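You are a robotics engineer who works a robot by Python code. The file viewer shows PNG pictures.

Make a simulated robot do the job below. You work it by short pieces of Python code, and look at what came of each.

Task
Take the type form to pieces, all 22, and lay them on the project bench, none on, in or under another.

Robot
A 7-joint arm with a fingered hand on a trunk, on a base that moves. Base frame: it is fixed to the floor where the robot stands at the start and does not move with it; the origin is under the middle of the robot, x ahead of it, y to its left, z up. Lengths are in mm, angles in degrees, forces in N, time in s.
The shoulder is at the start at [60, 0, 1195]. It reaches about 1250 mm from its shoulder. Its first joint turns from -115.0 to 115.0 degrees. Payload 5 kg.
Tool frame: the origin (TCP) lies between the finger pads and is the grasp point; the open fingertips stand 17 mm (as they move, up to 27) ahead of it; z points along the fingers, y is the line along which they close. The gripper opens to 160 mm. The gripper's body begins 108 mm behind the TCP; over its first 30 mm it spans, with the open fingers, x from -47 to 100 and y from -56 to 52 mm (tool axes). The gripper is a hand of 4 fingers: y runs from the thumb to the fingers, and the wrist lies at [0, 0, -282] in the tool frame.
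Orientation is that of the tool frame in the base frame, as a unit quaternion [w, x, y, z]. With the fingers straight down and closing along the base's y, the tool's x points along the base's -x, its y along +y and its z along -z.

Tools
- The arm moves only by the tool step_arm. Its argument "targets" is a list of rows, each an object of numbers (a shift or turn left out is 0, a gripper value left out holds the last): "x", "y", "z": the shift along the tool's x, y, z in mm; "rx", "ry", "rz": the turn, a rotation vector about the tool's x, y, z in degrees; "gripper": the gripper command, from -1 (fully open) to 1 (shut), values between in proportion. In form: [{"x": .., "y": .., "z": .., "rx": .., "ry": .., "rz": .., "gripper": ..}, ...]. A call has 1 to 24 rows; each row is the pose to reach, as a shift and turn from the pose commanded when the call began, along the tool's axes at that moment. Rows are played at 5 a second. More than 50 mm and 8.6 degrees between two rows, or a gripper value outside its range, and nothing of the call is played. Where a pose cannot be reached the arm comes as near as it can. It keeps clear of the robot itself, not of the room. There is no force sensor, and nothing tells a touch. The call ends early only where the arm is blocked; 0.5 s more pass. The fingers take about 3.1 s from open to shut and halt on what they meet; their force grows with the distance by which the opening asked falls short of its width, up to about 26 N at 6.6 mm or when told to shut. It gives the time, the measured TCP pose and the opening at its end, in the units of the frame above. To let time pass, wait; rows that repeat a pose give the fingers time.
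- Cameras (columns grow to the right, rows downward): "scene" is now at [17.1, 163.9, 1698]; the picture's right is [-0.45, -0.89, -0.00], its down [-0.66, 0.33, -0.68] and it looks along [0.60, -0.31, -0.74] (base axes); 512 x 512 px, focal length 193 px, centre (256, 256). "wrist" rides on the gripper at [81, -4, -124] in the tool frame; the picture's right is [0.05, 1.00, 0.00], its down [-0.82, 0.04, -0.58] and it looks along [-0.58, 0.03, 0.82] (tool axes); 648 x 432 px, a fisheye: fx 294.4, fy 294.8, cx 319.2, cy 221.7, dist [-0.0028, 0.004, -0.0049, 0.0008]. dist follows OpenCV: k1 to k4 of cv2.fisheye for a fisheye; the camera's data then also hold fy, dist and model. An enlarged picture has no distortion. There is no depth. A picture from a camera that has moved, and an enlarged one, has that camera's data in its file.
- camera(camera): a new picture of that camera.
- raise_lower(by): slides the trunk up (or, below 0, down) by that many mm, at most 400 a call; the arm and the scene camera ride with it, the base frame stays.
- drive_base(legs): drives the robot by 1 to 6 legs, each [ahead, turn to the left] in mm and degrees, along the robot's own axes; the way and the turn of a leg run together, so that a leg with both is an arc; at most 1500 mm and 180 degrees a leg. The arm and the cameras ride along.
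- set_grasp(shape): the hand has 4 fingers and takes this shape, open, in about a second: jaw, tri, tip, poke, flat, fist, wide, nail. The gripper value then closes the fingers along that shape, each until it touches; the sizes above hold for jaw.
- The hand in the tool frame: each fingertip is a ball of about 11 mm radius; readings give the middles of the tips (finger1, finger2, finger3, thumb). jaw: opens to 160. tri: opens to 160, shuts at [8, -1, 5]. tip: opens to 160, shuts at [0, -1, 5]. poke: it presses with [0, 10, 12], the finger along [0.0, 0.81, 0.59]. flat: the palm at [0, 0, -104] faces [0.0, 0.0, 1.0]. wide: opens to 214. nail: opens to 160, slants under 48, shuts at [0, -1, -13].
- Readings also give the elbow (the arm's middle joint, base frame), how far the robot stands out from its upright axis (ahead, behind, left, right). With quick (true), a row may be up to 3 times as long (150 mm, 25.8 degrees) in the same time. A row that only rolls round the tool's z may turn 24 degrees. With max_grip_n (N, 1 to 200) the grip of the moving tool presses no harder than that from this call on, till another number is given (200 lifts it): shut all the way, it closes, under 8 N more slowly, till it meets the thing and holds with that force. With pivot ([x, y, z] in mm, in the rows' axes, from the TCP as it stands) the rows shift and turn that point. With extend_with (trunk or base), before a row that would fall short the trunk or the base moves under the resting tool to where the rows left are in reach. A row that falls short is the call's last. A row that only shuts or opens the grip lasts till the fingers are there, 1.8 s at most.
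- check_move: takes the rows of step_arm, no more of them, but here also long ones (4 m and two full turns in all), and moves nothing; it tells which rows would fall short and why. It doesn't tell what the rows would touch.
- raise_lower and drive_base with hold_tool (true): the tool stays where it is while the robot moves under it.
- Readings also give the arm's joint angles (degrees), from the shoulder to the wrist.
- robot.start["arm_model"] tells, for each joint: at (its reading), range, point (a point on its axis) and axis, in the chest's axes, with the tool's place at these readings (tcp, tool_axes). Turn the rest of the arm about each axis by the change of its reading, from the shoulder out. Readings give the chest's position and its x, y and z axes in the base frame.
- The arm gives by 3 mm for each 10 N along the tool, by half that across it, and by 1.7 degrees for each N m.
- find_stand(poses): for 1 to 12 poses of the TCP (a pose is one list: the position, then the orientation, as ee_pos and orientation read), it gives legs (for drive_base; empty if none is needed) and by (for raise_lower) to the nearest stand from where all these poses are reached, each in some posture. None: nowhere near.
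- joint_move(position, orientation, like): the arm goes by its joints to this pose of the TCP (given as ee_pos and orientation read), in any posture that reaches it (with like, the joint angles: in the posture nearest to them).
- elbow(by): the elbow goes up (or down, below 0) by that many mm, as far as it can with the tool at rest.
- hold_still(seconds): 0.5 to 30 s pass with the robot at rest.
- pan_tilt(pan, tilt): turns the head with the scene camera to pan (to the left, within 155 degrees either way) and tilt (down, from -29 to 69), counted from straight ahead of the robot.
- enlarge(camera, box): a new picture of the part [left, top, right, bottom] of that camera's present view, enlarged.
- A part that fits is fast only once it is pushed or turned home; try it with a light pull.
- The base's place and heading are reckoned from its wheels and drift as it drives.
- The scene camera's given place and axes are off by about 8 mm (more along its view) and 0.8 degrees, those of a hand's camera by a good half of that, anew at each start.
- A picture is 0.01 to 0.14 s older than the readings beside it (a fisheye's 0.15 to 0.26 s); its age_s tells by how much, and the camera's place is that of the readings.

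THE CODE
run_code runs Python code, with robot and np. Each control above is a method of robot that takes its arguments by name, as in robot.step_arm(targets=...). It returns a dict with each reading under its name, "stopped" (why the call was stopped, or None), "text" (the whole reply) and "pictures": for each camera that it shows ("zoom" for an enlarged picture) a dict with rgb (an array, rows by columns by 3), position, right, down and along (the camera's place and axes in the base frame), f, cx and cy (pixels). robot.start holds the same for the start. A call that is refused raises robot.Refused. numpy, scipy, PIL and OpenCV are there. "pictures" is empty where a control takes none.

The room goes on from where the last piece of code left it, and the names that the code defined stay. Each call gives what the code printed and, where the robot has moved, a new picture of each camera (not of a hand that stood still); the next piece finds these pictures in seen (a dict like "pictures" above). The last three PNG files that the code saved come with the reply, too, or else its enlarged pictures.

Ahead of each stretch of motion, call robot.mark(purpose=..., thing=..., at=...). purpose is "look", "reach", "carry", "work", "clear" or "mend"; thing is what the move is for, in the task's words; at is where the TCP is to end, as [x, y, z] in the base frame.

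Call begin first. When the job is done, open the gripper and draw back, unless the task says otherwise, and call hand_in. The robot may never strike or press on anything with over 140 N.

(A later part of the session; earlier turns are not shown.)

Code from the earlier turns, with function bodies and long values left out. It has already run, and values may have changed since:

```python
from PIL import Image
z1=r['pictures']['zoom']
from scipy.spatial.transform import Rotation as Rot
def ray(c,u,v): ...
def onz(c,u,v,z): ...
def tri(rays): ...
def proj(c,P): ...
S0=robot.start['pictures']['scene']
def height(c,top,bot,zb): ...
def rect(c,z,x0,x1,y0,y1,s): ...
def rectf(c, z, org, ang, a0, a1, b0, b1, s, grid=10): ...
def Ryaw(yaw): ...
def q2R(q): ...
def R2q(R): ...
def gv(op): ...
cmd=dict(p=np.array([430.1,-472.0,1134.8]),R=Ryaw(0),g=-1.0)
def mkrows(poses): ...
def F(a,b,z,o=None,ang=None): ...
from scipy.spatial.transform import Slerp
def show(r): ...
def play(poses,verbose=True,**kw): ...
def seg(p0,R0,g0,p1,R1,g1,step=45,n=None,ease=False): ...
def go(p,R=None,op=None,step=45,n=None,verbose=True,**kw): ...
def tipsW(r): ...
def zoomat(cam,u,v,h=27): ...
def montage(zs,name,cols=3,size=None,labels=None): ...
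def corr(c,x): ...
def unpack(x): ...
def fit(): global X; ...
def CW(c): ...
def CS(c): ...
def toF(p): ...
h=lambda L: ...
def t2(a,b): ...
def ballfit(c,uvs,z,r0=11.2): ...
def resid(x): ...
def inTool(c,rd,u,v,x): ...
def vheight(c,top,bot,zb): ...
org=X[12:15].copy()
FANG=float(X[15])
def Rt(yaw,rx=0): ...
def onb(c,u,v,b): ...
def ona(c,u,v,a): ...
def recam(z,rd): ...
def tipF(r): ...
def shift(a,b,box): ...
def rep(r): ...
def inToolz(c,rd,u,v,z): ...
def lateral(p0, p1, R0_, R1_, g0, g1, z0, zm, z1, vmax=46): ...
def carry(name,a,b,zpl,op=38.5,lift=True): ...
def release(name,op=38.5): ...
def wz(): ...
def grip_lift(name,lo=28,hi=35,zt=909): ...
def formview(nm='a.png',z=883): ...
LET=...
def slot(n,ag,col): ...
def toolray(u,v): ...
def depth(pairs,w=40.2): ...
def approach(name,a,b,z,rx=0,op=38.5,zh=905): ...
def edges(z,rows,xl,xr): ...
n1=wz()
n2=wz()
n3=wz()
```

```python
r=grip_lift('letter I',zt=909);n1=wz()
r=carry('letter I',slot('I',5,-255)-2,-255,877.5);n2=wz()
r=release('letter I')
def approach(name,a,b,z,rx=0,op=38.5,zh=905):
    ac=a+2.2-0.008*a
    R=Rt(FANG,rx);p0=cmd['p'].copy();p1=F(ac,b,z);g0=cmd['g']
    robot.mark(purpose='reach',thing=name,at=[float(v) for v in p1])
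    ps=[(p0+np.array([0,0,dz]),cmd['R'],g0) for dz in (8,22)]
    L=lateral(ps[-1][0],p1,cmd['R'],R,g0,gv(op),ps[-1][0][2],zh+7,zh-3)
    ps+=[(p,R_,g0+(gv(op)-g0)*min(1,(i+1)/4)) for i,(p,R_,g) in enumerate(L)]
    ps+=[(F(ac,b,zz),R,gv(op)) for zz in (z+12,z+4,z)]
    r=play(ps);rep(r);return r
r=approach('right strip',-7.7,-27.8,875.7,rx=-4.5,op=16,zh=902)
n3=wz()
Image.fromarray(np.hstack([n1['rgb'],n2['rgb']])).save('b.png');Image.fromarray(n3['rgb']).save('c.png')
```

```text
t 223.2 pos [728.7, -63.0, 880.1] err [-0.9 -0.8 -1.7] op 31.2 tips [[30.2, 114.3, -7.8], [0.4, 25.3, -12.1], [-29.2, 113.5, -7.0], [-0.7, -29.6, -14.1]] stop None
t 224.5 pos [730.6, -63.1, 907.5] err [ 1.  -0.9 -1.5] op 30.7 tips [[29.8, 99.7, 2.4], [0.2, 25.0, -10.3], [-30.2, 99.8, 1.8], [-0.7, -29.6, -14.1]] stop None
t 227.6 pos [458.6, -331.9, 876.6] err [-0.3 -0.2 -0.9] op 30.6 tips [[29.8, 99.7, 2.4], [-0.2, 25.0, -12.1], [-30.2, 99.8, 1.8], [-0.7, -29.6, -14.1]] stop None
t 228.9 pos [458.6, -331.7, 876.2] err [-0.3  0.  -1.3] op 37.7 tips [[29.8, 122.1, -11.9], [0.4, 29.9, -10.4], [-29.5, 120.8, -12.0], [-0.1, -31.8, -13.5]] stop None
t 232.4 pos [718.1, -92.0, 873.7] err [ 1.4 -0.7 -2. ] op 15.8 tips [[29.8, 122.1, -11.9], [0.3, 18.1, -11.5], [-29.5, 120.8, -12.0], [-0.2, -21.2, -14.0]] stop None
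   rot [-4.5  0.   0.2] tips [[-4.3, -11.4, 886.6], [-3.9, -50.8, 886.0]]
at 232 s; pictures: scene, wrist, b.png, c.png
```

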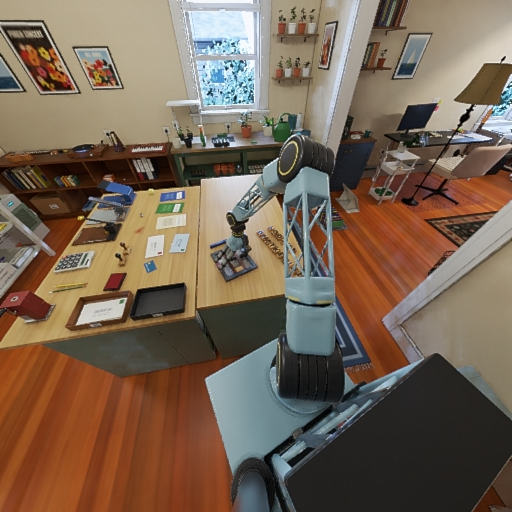

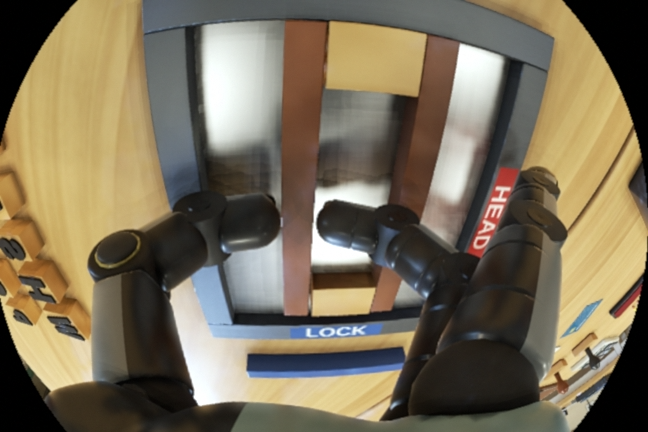

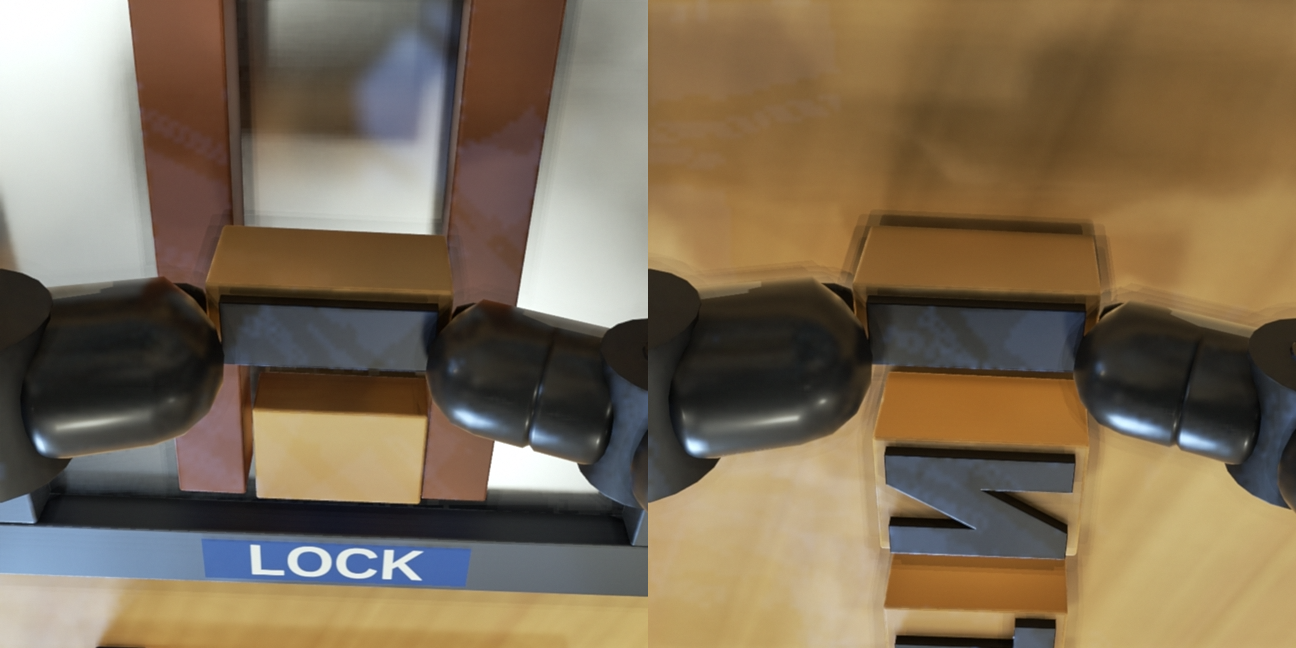

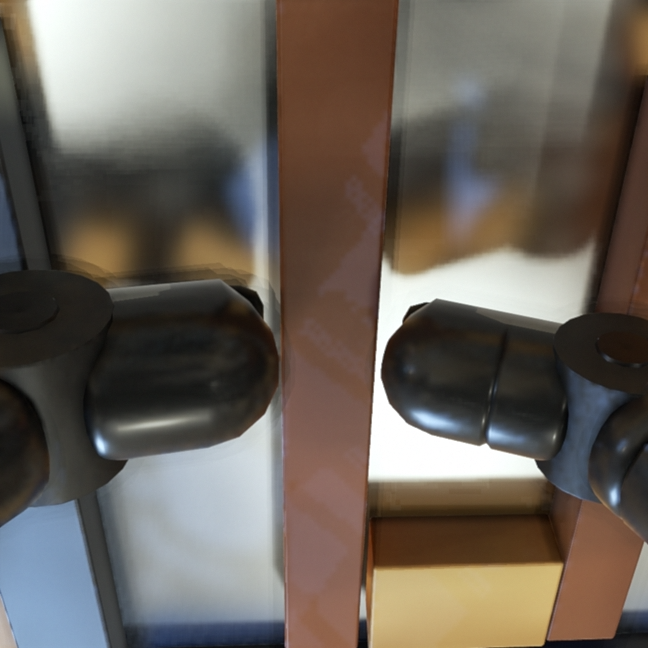

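```python
r=grip_lift('right strip',lo=4,hi=11,zt=902);rep(r)
n1=wz()
e=robot.enlarge(camera='scene',box=[205,235,265,295])
```

```text
t 233.8 pos [718.0, -91.8, 874.0] err [ 1.3 -0.5 -1.7] op 8.0 tips [[30.0, 109.8, -2.5], [0.2, 14.0, -11.9], [-30.1, 111.0, -4.0], [0.0, -17.9, -13.5]] stop None
t 235.1 pos [717.0, -91.6, 900.7] err [ 0.3 -0.3 -1.3] op 8.0 tips [[30.1, 105.9, 0.3], [0.2, 14.0, -11.9], [-29.7, 104.5, -0.2], [0.0, -17.9, -13.5]] stop None
   rot [-4.5  0.   0.2] tips [[-5.3, -15.1, 913.7], [-5.2, -47.0, 912.8]]
at 235 s; pictures: scene, wrist, 322_zoom.png, 323_zoom.png
```

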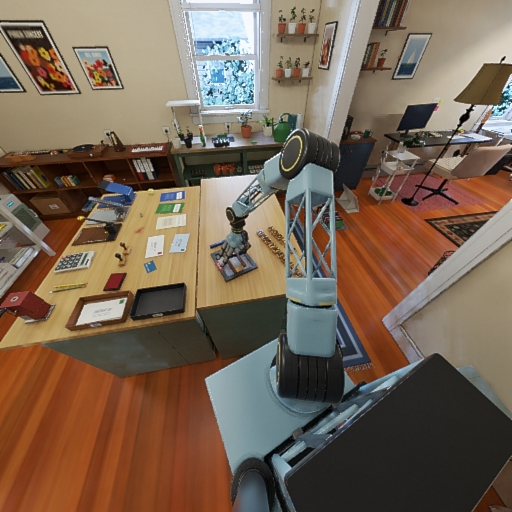

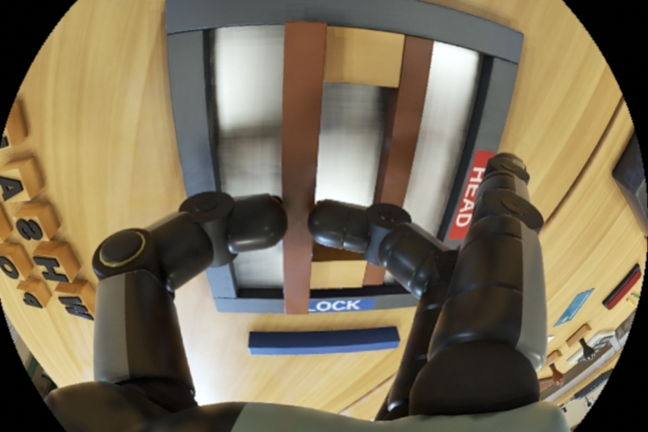

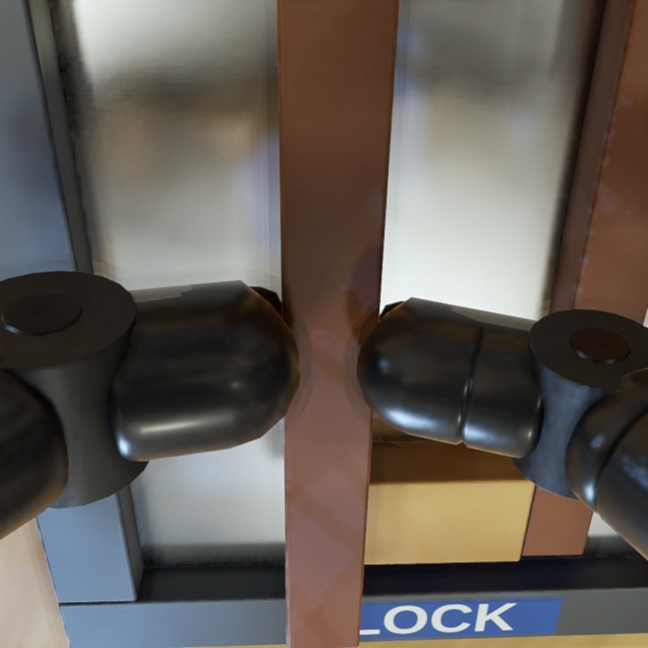

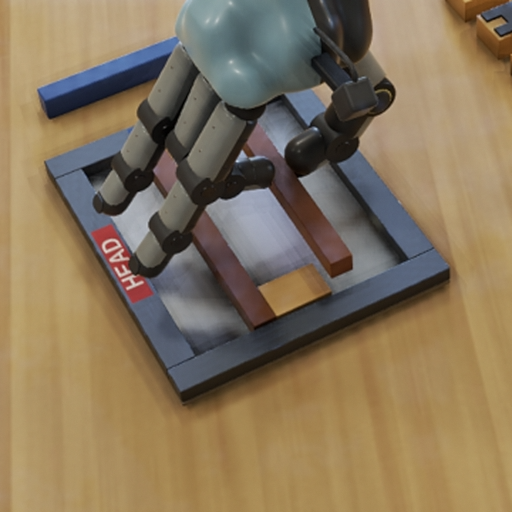

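```python
r=carry('right strip',-178,-176,871.4);n2=wz()
r=release('right strip',op=16)
formview(z=877)
r=approach('left strip',-7.7,28.6,875.7,rx=-4,op=16,zh=902)
n3=wz()
Image.fromarray(n2['rgb']).save('b.png');Image.fromarray(n3['rgb']).save('c.png')
```

```text
t 237.6 pos [552.3, -248.6, 870.0] err [ 0.5 -0.6 -1.4] op 7.9 tips [[30.1, 105.9, 0.3], [0.2, 14.0, -11.9], [-29.7, 104.5, -0.2], [0.0, -17.9, -13.5]] stop None
t 239.4 pos [552.7, -248.3, 869.9] err [ 0.9 -0.3 -1.5] op 15.5 tips [[30.2, 121.8, -12.5], [-1.0, 19.1, -10.3], [-29.8, 123.2, -13.9], [-1.0, -21.1, -13.6]] stop None
t 242.4 pos [714.1, -36.3, 873.3] err [ 0.3 -1.3 -2.4] op 15.5 tips [[30.7, 125.2, -15.3], [-1.0, 19.1, -10.3], [-29.6, 124.7, -15.0], [-1.0, -21.1, -13.6]] stop None
   rot [-4.   0.   0.3] tips [[-4.1, 45.6, 884.9], [-4.4, 5.3, 885.4]]
at 242 s; pictures: scene, wrist, a.png, b.png, c.png
```

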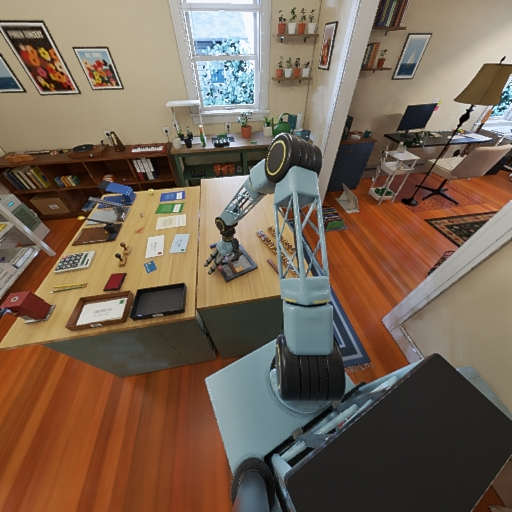

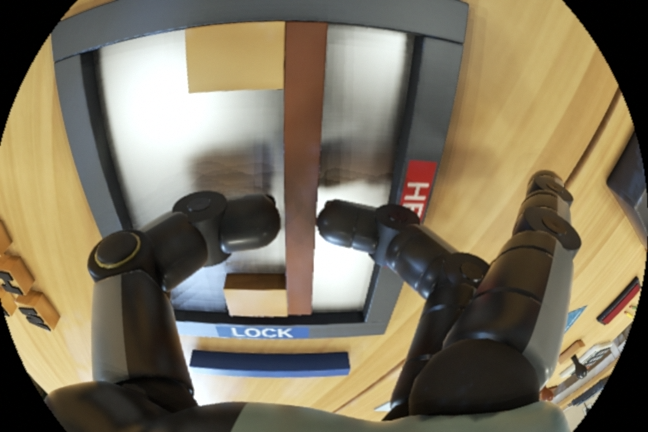

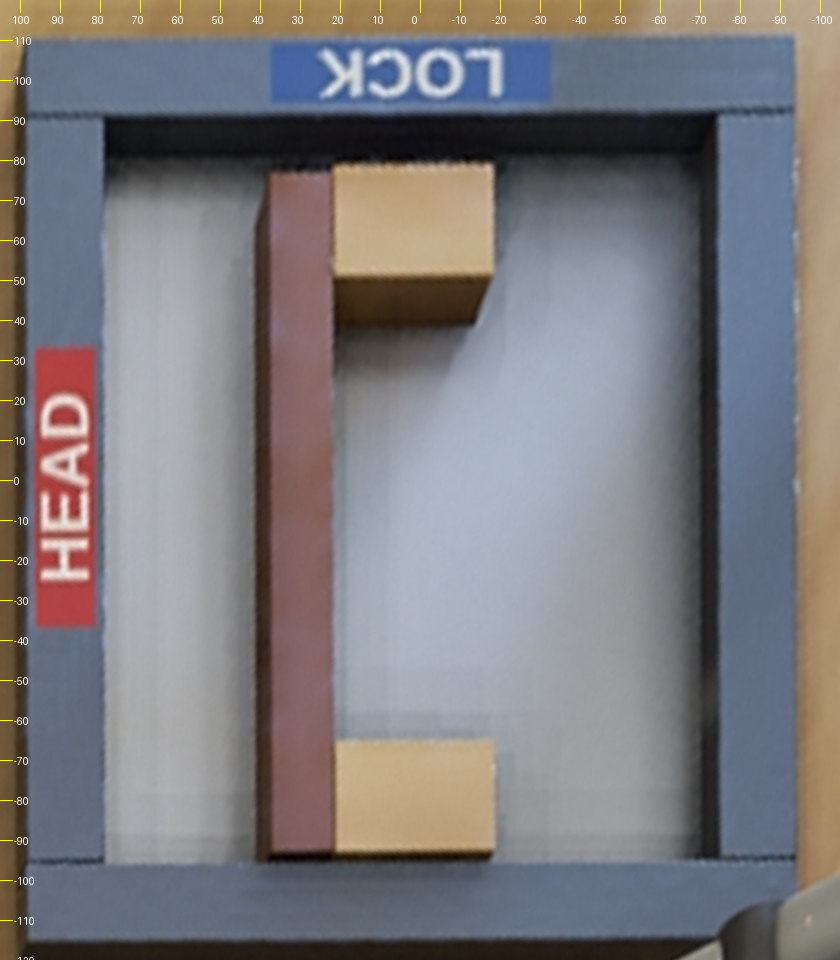

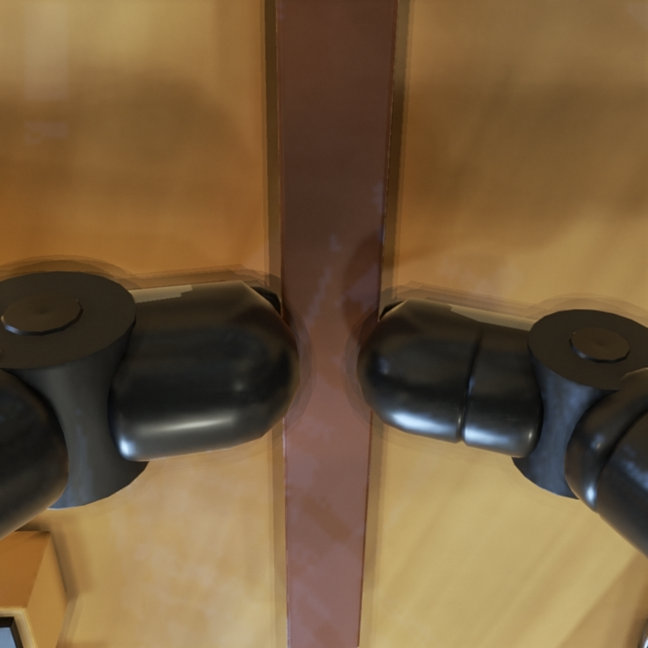

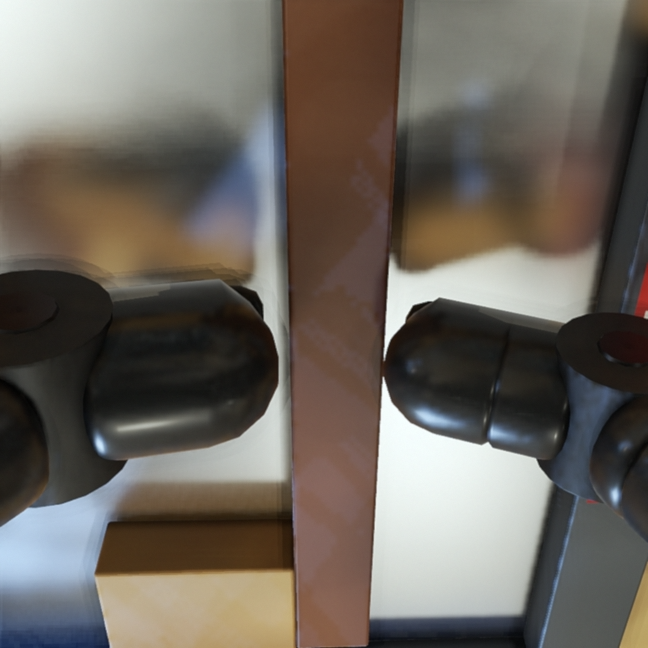

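```python
r=grip_lift('left strip',lo=4,hi=11,zt=902);n1=wz()
r=carry('left strip',-178,-131,871.4);n2=wz()
r=release('left strip',op=16)
r=approach('near quad',-78.5,0.8,875.6,rx=-3,op=39,zh=900)
n3=wz()
Image.fromarray(np.hstack([n1['rgb'],n2['rgb']])).save('b.png');Image.fromarray(n3['rgb']).save('c.png')
```

```text
t 243.5 pos [713.5, -35.3, 874.3] err [-0.3 -0.3 -1.4] op 8.7 tips [[30.3, 115.9, -6.9], [-0.3, 14.3, -11.8], [-30.2, 115.0, -6.8], [0.3, -17.2, -14.0]] stop None
t 244.7 pos [715.6, -35.6, 899.3] err [ 1.8 -0.6 -2.7] op 7.6 tips [[30.6, 106.0, 0.1], [-0.4, 13.8, -10.9], [-29.9, 101.5, 0.7], [0.3, -17.2, -14.0]] stop None
t 247.1 pos [550.0, -202.6, 870.9] err [ 0.5  0.4 -0.5] op 7.6 tips [[30.6, 106.0, 0.1], [-0.4, 13.8, -10.9], [-29.9, 101.5, 0.7], [0.3, -17.2, -14.0]] stop None
t 248.5 pos [550.3, -202.2, 870.7] err [ 0.8  0.8 -0.7] op 16.1 tips [[30.6, 106.0, 0.1], [0.2, 18.0, -10.8], [-29.9, 101.5, 0.7], [-0.5, -23.3, -14.0]] stop None
t 251.1 pos [646.1, -66.7, 873.8] err [ 1.  -0.4 -1.8] op 36.2 tips [[30.2, 124.1, -14.6], [0.5, 29.6, -11.1], [-29.5, 123.4, -14.1], [0.1, -32.0, -14.1]] stop None
   rot [-3.1  0.  -0.2] tips [[-75.3, 29.3, 886.5], [-74.7, -32.4, 886.2]]
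at 251 s; pictures: scene, wrist, b.png, c.png
```

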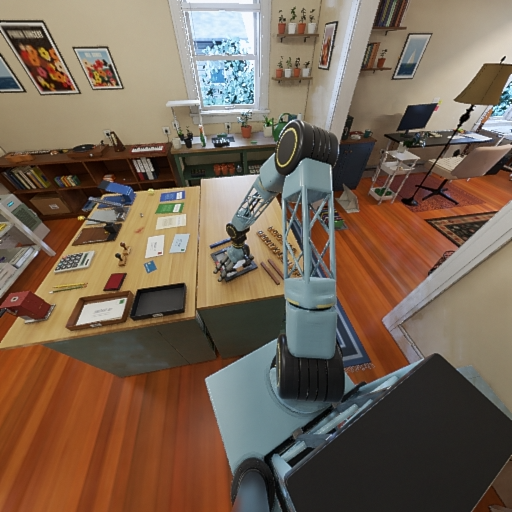

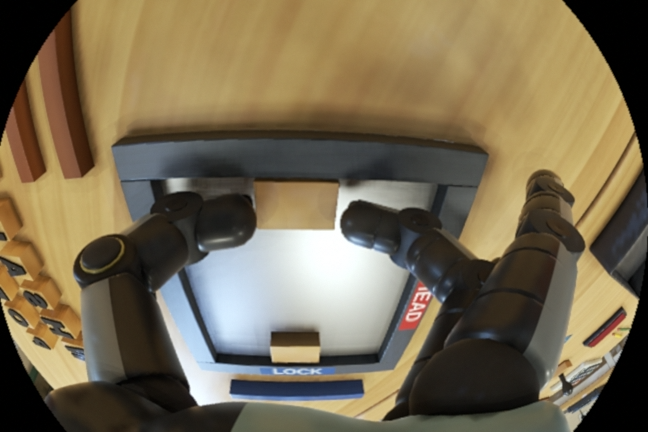

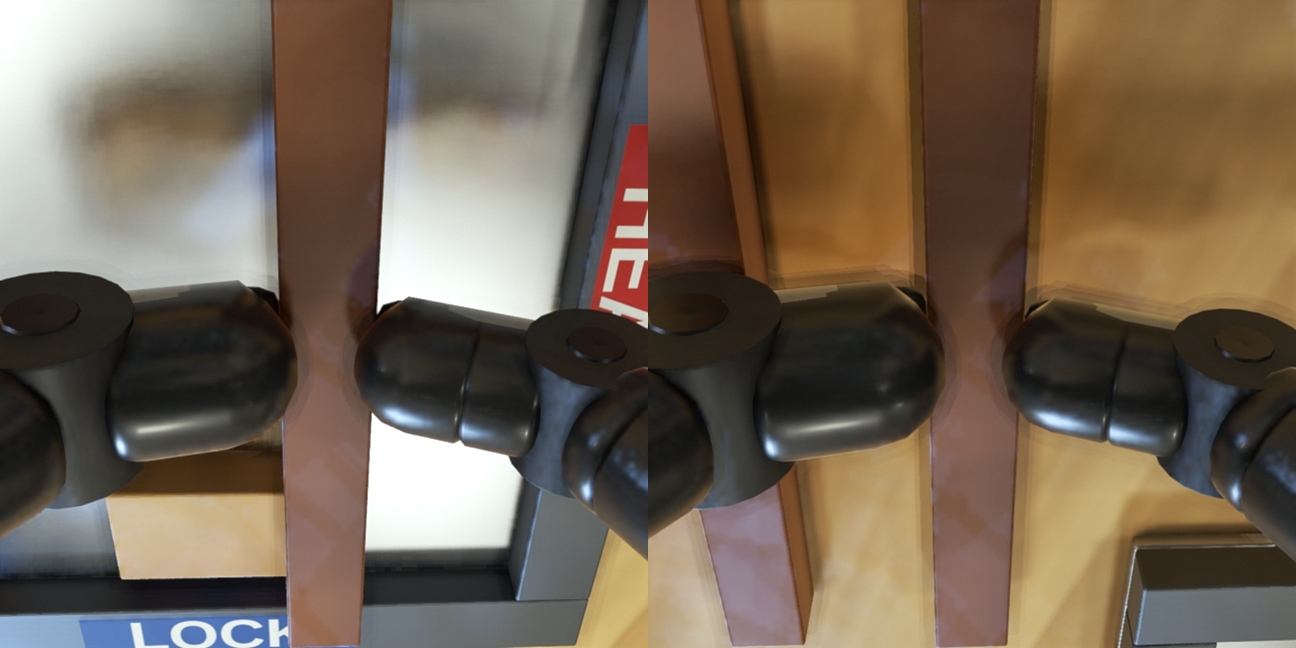

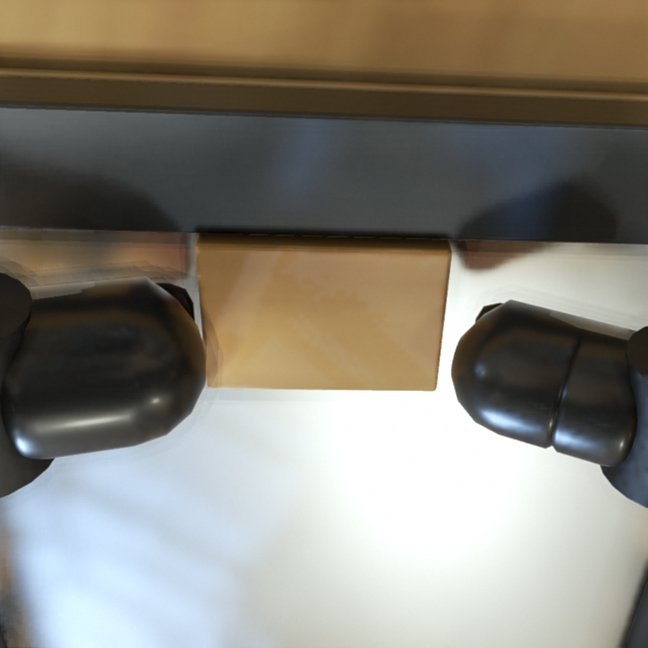

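```python
r=grip_lift('near quad',zt=901);n1=wz()
r=carry('near quad',-215,-42,871.4);n2=wz()
r=release('near quad',op=39)
formview(z=877)
r=approach('far quad',65,0.3,875.6,rx=-3,op=39,zh=900)
n3=wz()
Image.fromarray(np.hstack([n1['rgb'],n2['rgb']])).save('b.png');Image.fromarray(n3['rgb']).save('c.png')
```

```text
t 252.2 pos [645.7, -66.8, 874.2] err [ 0.6 -0.5 -1.4] op 31.9 tips [[29.2, 115.4, -7.3], [0.2, 26.2, -12.3], [-31.0, 113.5, -5.4], [0.3, -29.2, -14.4]] stop None
t 253.6 pos [646.3, -65.9, 899.8] err [ 1.2  0.4 -1.2] op 31.4 tips [[30.4, 101.7, 2.6], [0.2, 26.2, -12.3], [-29.8, 100.0, 1.6], [0.3, -29.2, -14.4]] stop None
t 255.6 pos [508.0, -116.1, 870.5] err [-0.1 -0.1 -0.9] op 31.4 tips [[29.8, 100.4, 2.5], [0.2, 26.2, -12.3], [-29.8, 100.0, 1.6], [0.3, -29.2, -14.4]] stop None
t 257.1 pos [508.1, -116.0, 870.1] err [ 0.   0.  -1.3] op 38.3 tips [[29.8, 121.0, -13.2], [-0.2, 30.2, -11.8], [-29.8, 121.7, -12.2], [0.2, -33.0, -14.0]] stop None
t 260.0 pos [787.8, -59.3, 873.7] err [ 0.5  0.3 -1.9] op 38.4 tips [[30.2, 123.9, -14.5], [-0.2, 30.2, -11.8], [-30.2, 123.5, -15.1], [-0.2, -32.4, -13.8]] stop None
   rot [-2.9  0.4 -0.1] tips [[67.4, 30.2, 887.0], [67.6, -32.4, 885.9]]
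at 260 s; pictures: scene, wrist, a.png, b.png, c.png
```

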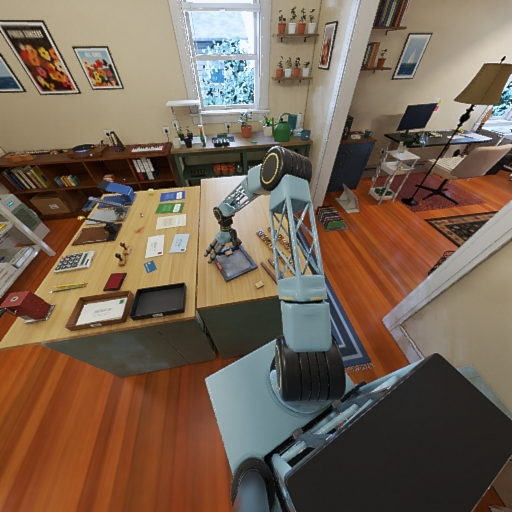

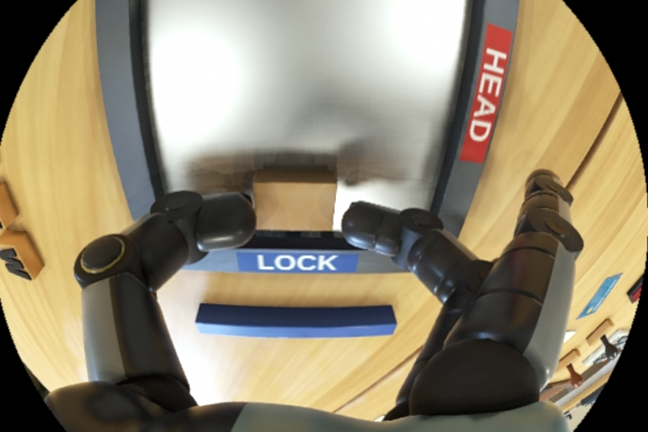

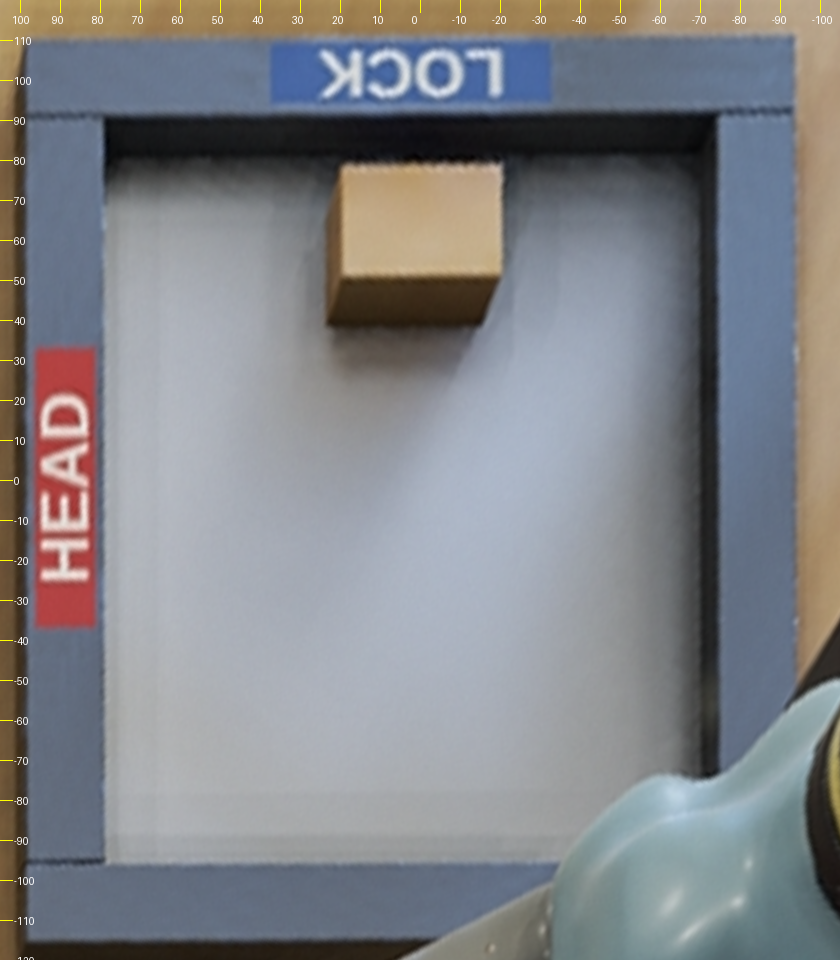

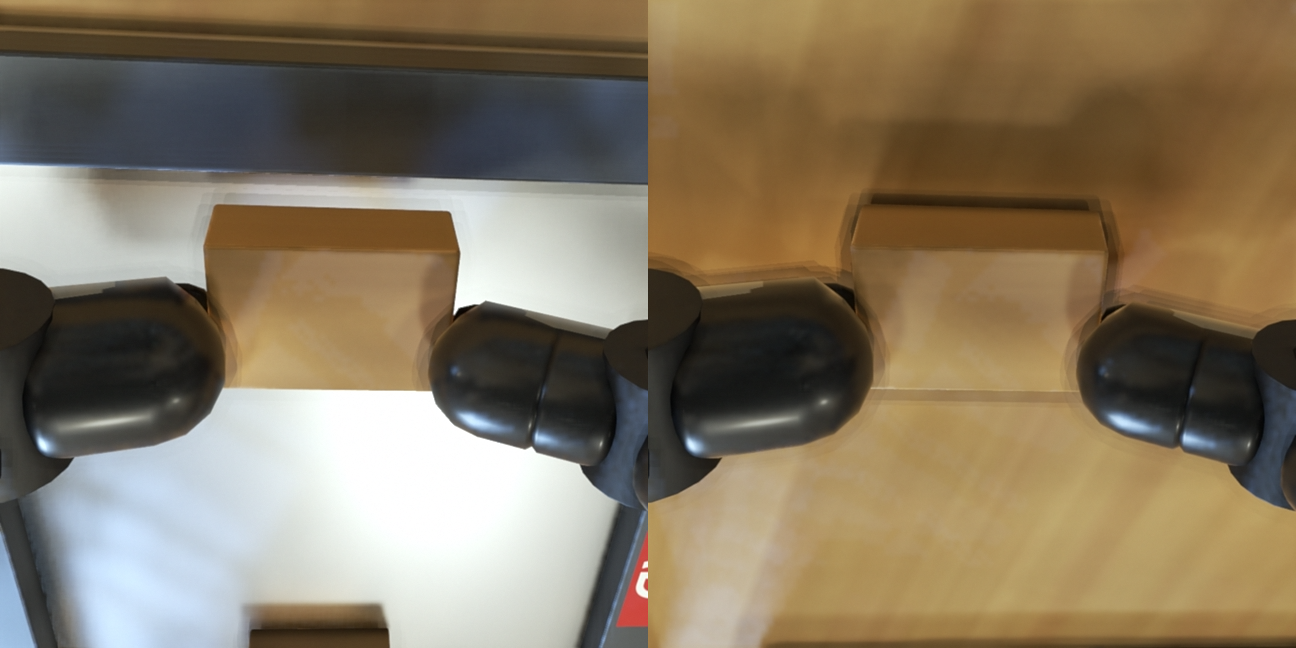

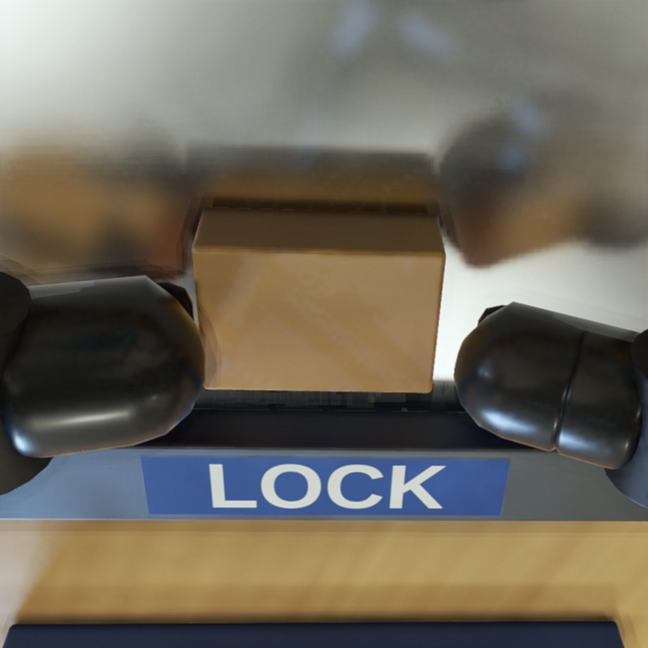

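```python
r=grip_lift('far quad',zt=901);n1=wz()
r=carry('far quad',-168,-42,871.4);n2=wz()
r=release('far quad',op=39)
pe=np.array([430.,-472,1120]);p0=cmd['p'].copy();R=cmd['R']
robot.mark(purpose='clear',thing='type form pieces',at=[float(v) for v in pe])
ps=[(p0+np.array([0,0,dz]),R,gv(39)) for dz in (8,25,55)]
p1=ps[-1][0];sl=Slerp([0,1],Rot.concatenate([R,Ryaw(0)]));N=13
for i in range(1,N+1):
    t=i/N;s_=0.5*t+0.5*(3*t*t-2*t**3);p=p1+(pe-p1)*s_;p[2]=p1[2]+(pe[2]-p1[2])*np.sin(np.pi/2*t)
    ps.append((p,sl(t),gv(39+121*min(1,t*1.1))))
print(max(np.linalg.norm(b[0]-a[0]) for a,b in zip(ps,ps[1:])))
r=play(ps)
ea=robot.enlarge(camera='scene',box=[200,215,310,325])['pictures']['zoom']
Image.fromarray(ea['rgb']).resize((1280,1280),Image.LANCZOS).save('a.png')
rectf(CS(ea),880,org,FANG,-400,230,-480,200,1.8,grid=50).save('b.png')
```

```text
t 261.2 pos [787.8, -58.9, 874.7] err [ 0.5  0.7 -0.9] op 31.9 tips [[30.0, 113.8, -7.0], [0.1, 25.2, -12.3], [-30.2, 114.8, -7.0], [0.1, -28.4, -13.5]] stop None
t 262.5 pos [788.2, -59.7, 899.2] err [ 0.9 -0.1 -1.8] op 31.9 tips [[30.8, 100.0, 2.5], [0.1, 25.2, -12.3], [-29.8, 99.7, 2.7], [0.1, -28.4, -13.5]] stop None
t 265.0 pos [555.9, -114.2, 870.6] err [ 0.9 -0.6 -0.8] op 31.9 tips [[30.8, 100.0, 2.5], [0.1, 25.2, -12.3], [-29.8, 99.7, 2.7], [0.1, -28.4, -13.5]] stop None
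t 266.8 pos [555.7, -114.2, 870.4] err [ 0.7 -0.6 -1. ] op 38.4 tips [[30.2, 122.3, -12.9], [0.1, 30.1, -11.9], [-30.0, 125.4, -15.1], [-0.8, -32.1, -14.5]] stop None
40.370948963590706
t 270.5 pos [430.7, -471.0, 1119.6] err [ 0.7  1.  -0.4] op 108.2 tips [[30.2, 122.3, -12.9], [0.2, 67.9, 7.1], [-29.9, 123.6, -14.1], [0.7, -68.6, 4.4]] stop None
at 271 s; pictures: scene, wrist, a.png, b.png
```

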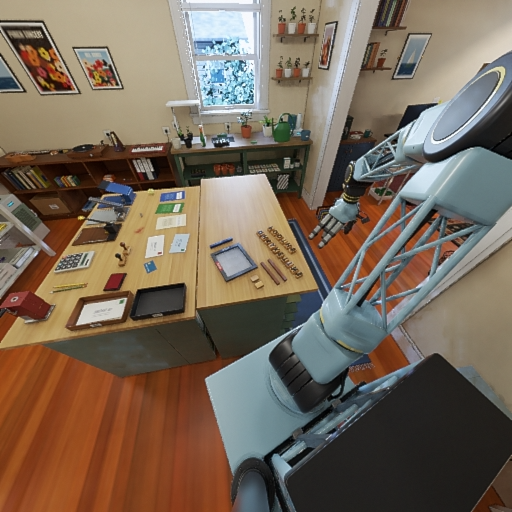

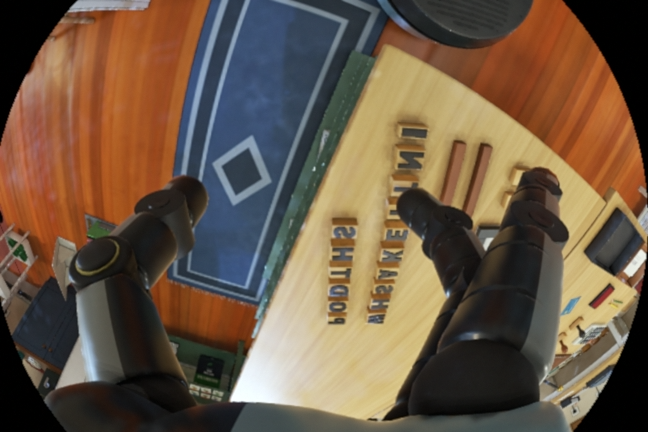

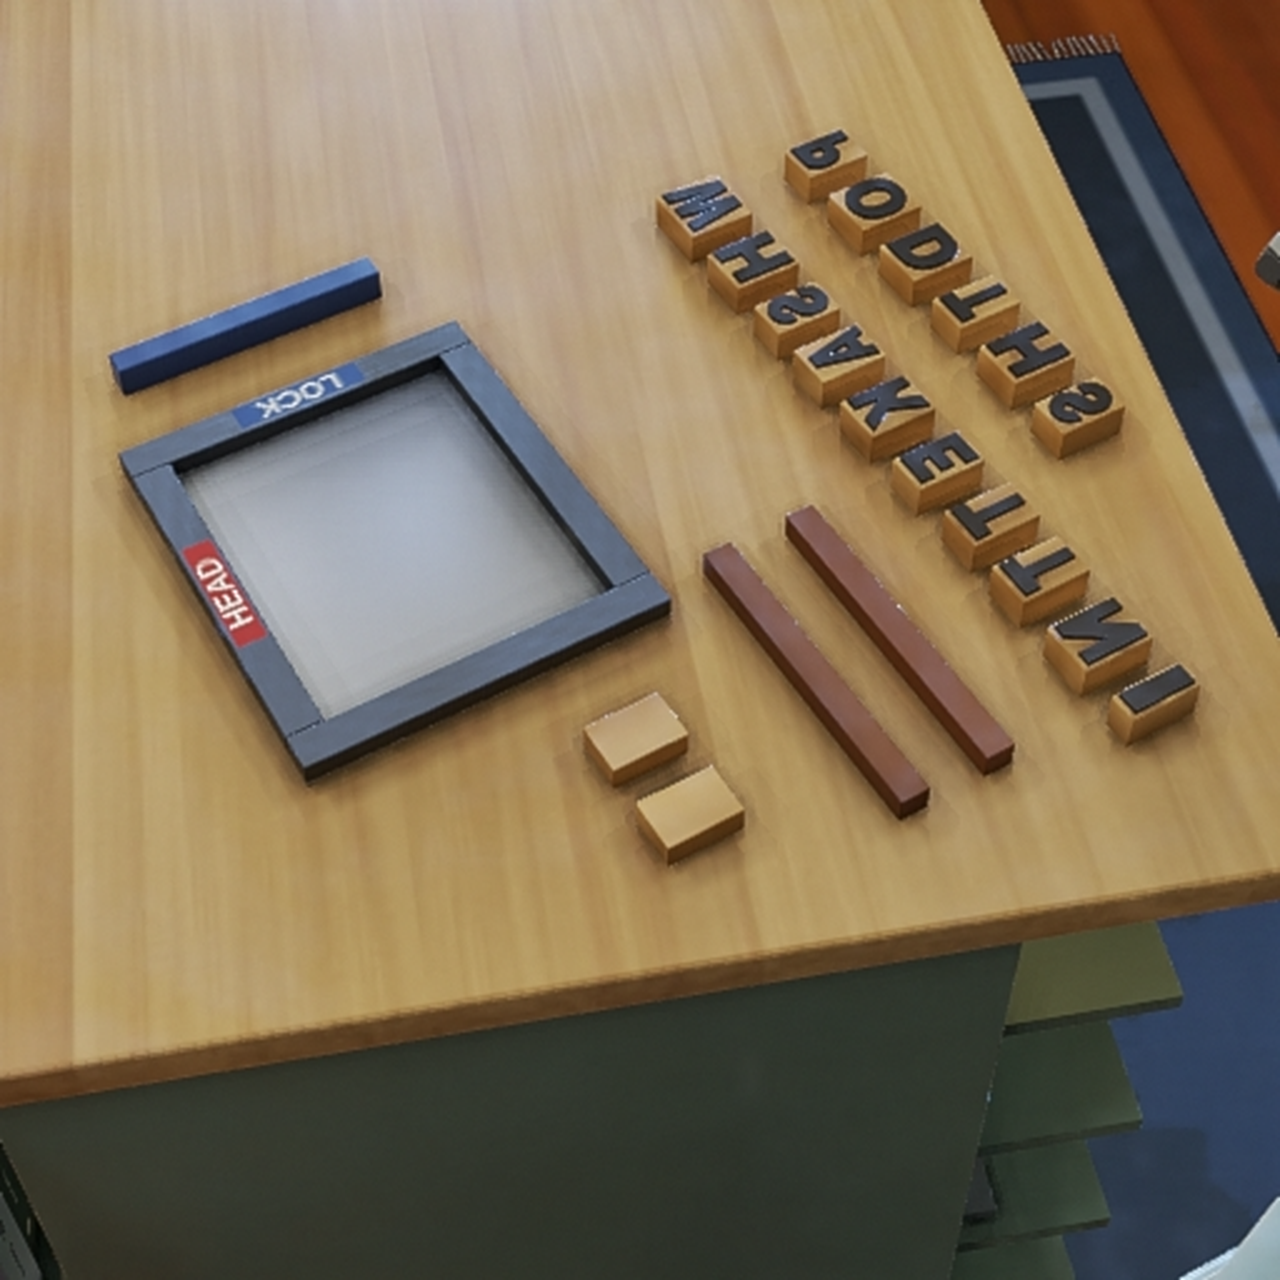

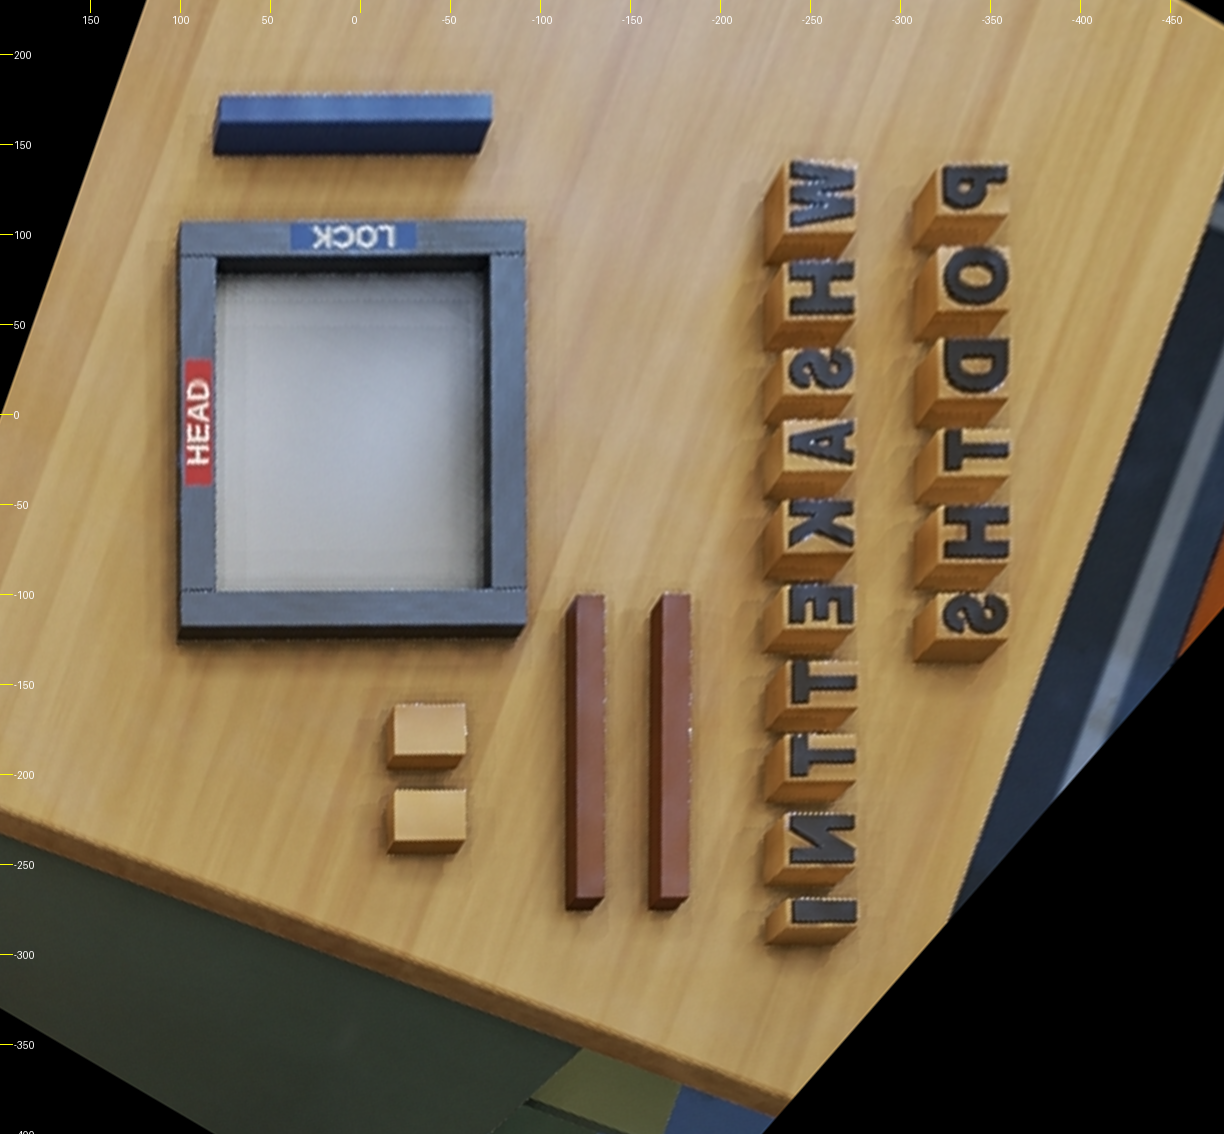

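```python
r=robot.hold_still(seconds=1.5);show(r)
eb=robot.enlarge(camera='scene',box=[150,160,350,360])['pictures']['zoom']
sc=robot.camera(camera='scene')['pictures']['scene']
Image.fromarray(np.vstack([np.hstack([z1['rgb'],eb['rgb']]),np.hstack([S0['rgb'],sc['rgb']])])).save('a.png')
```

```text
t 272.6 pos [430.7, -471.1, 1119.5] err [ 0.7  0.9 -0.5] op 159.2 tips [[30.4, 122.8, -13.1], [0.3, 90.0, 7.4], [-29.9, 123.6, -14.1], [0.1, -92.8, 3.4]] stop None
at 273 s; pictures: scene, wrist, a.png
```

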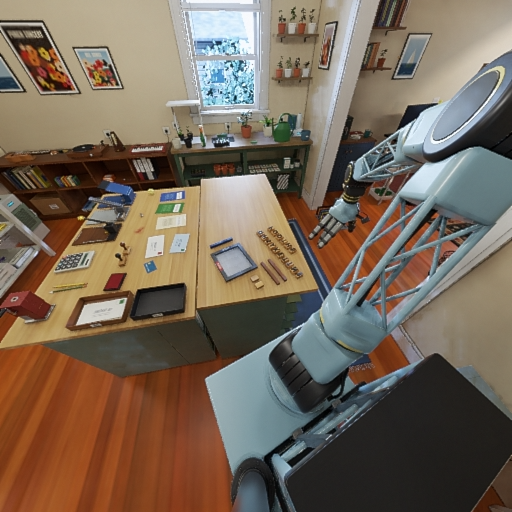

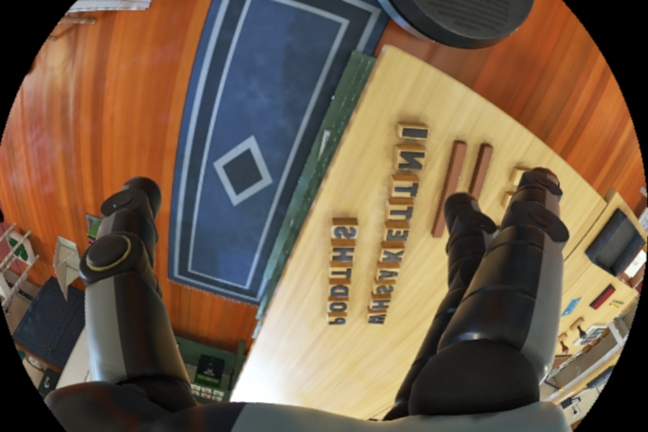

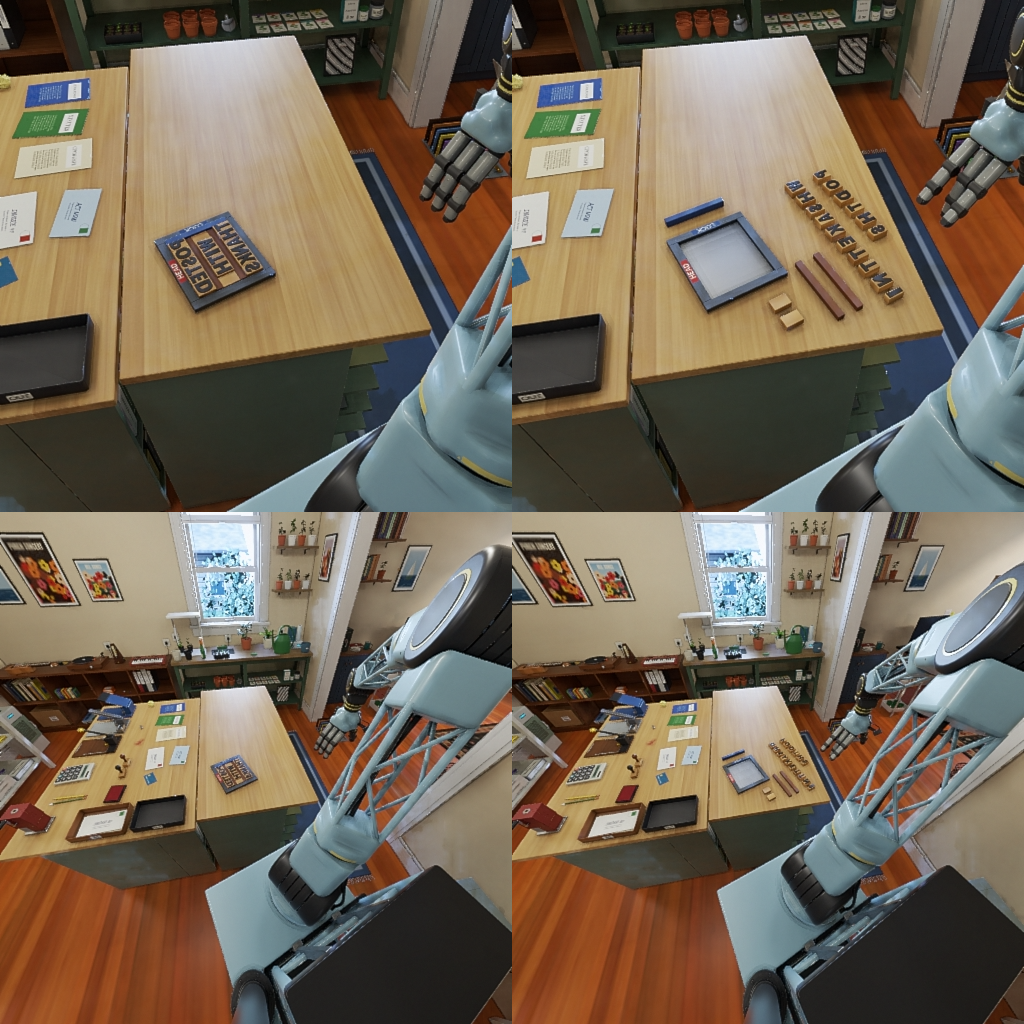

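Request:
hand_in()

```text
Handed in.
```

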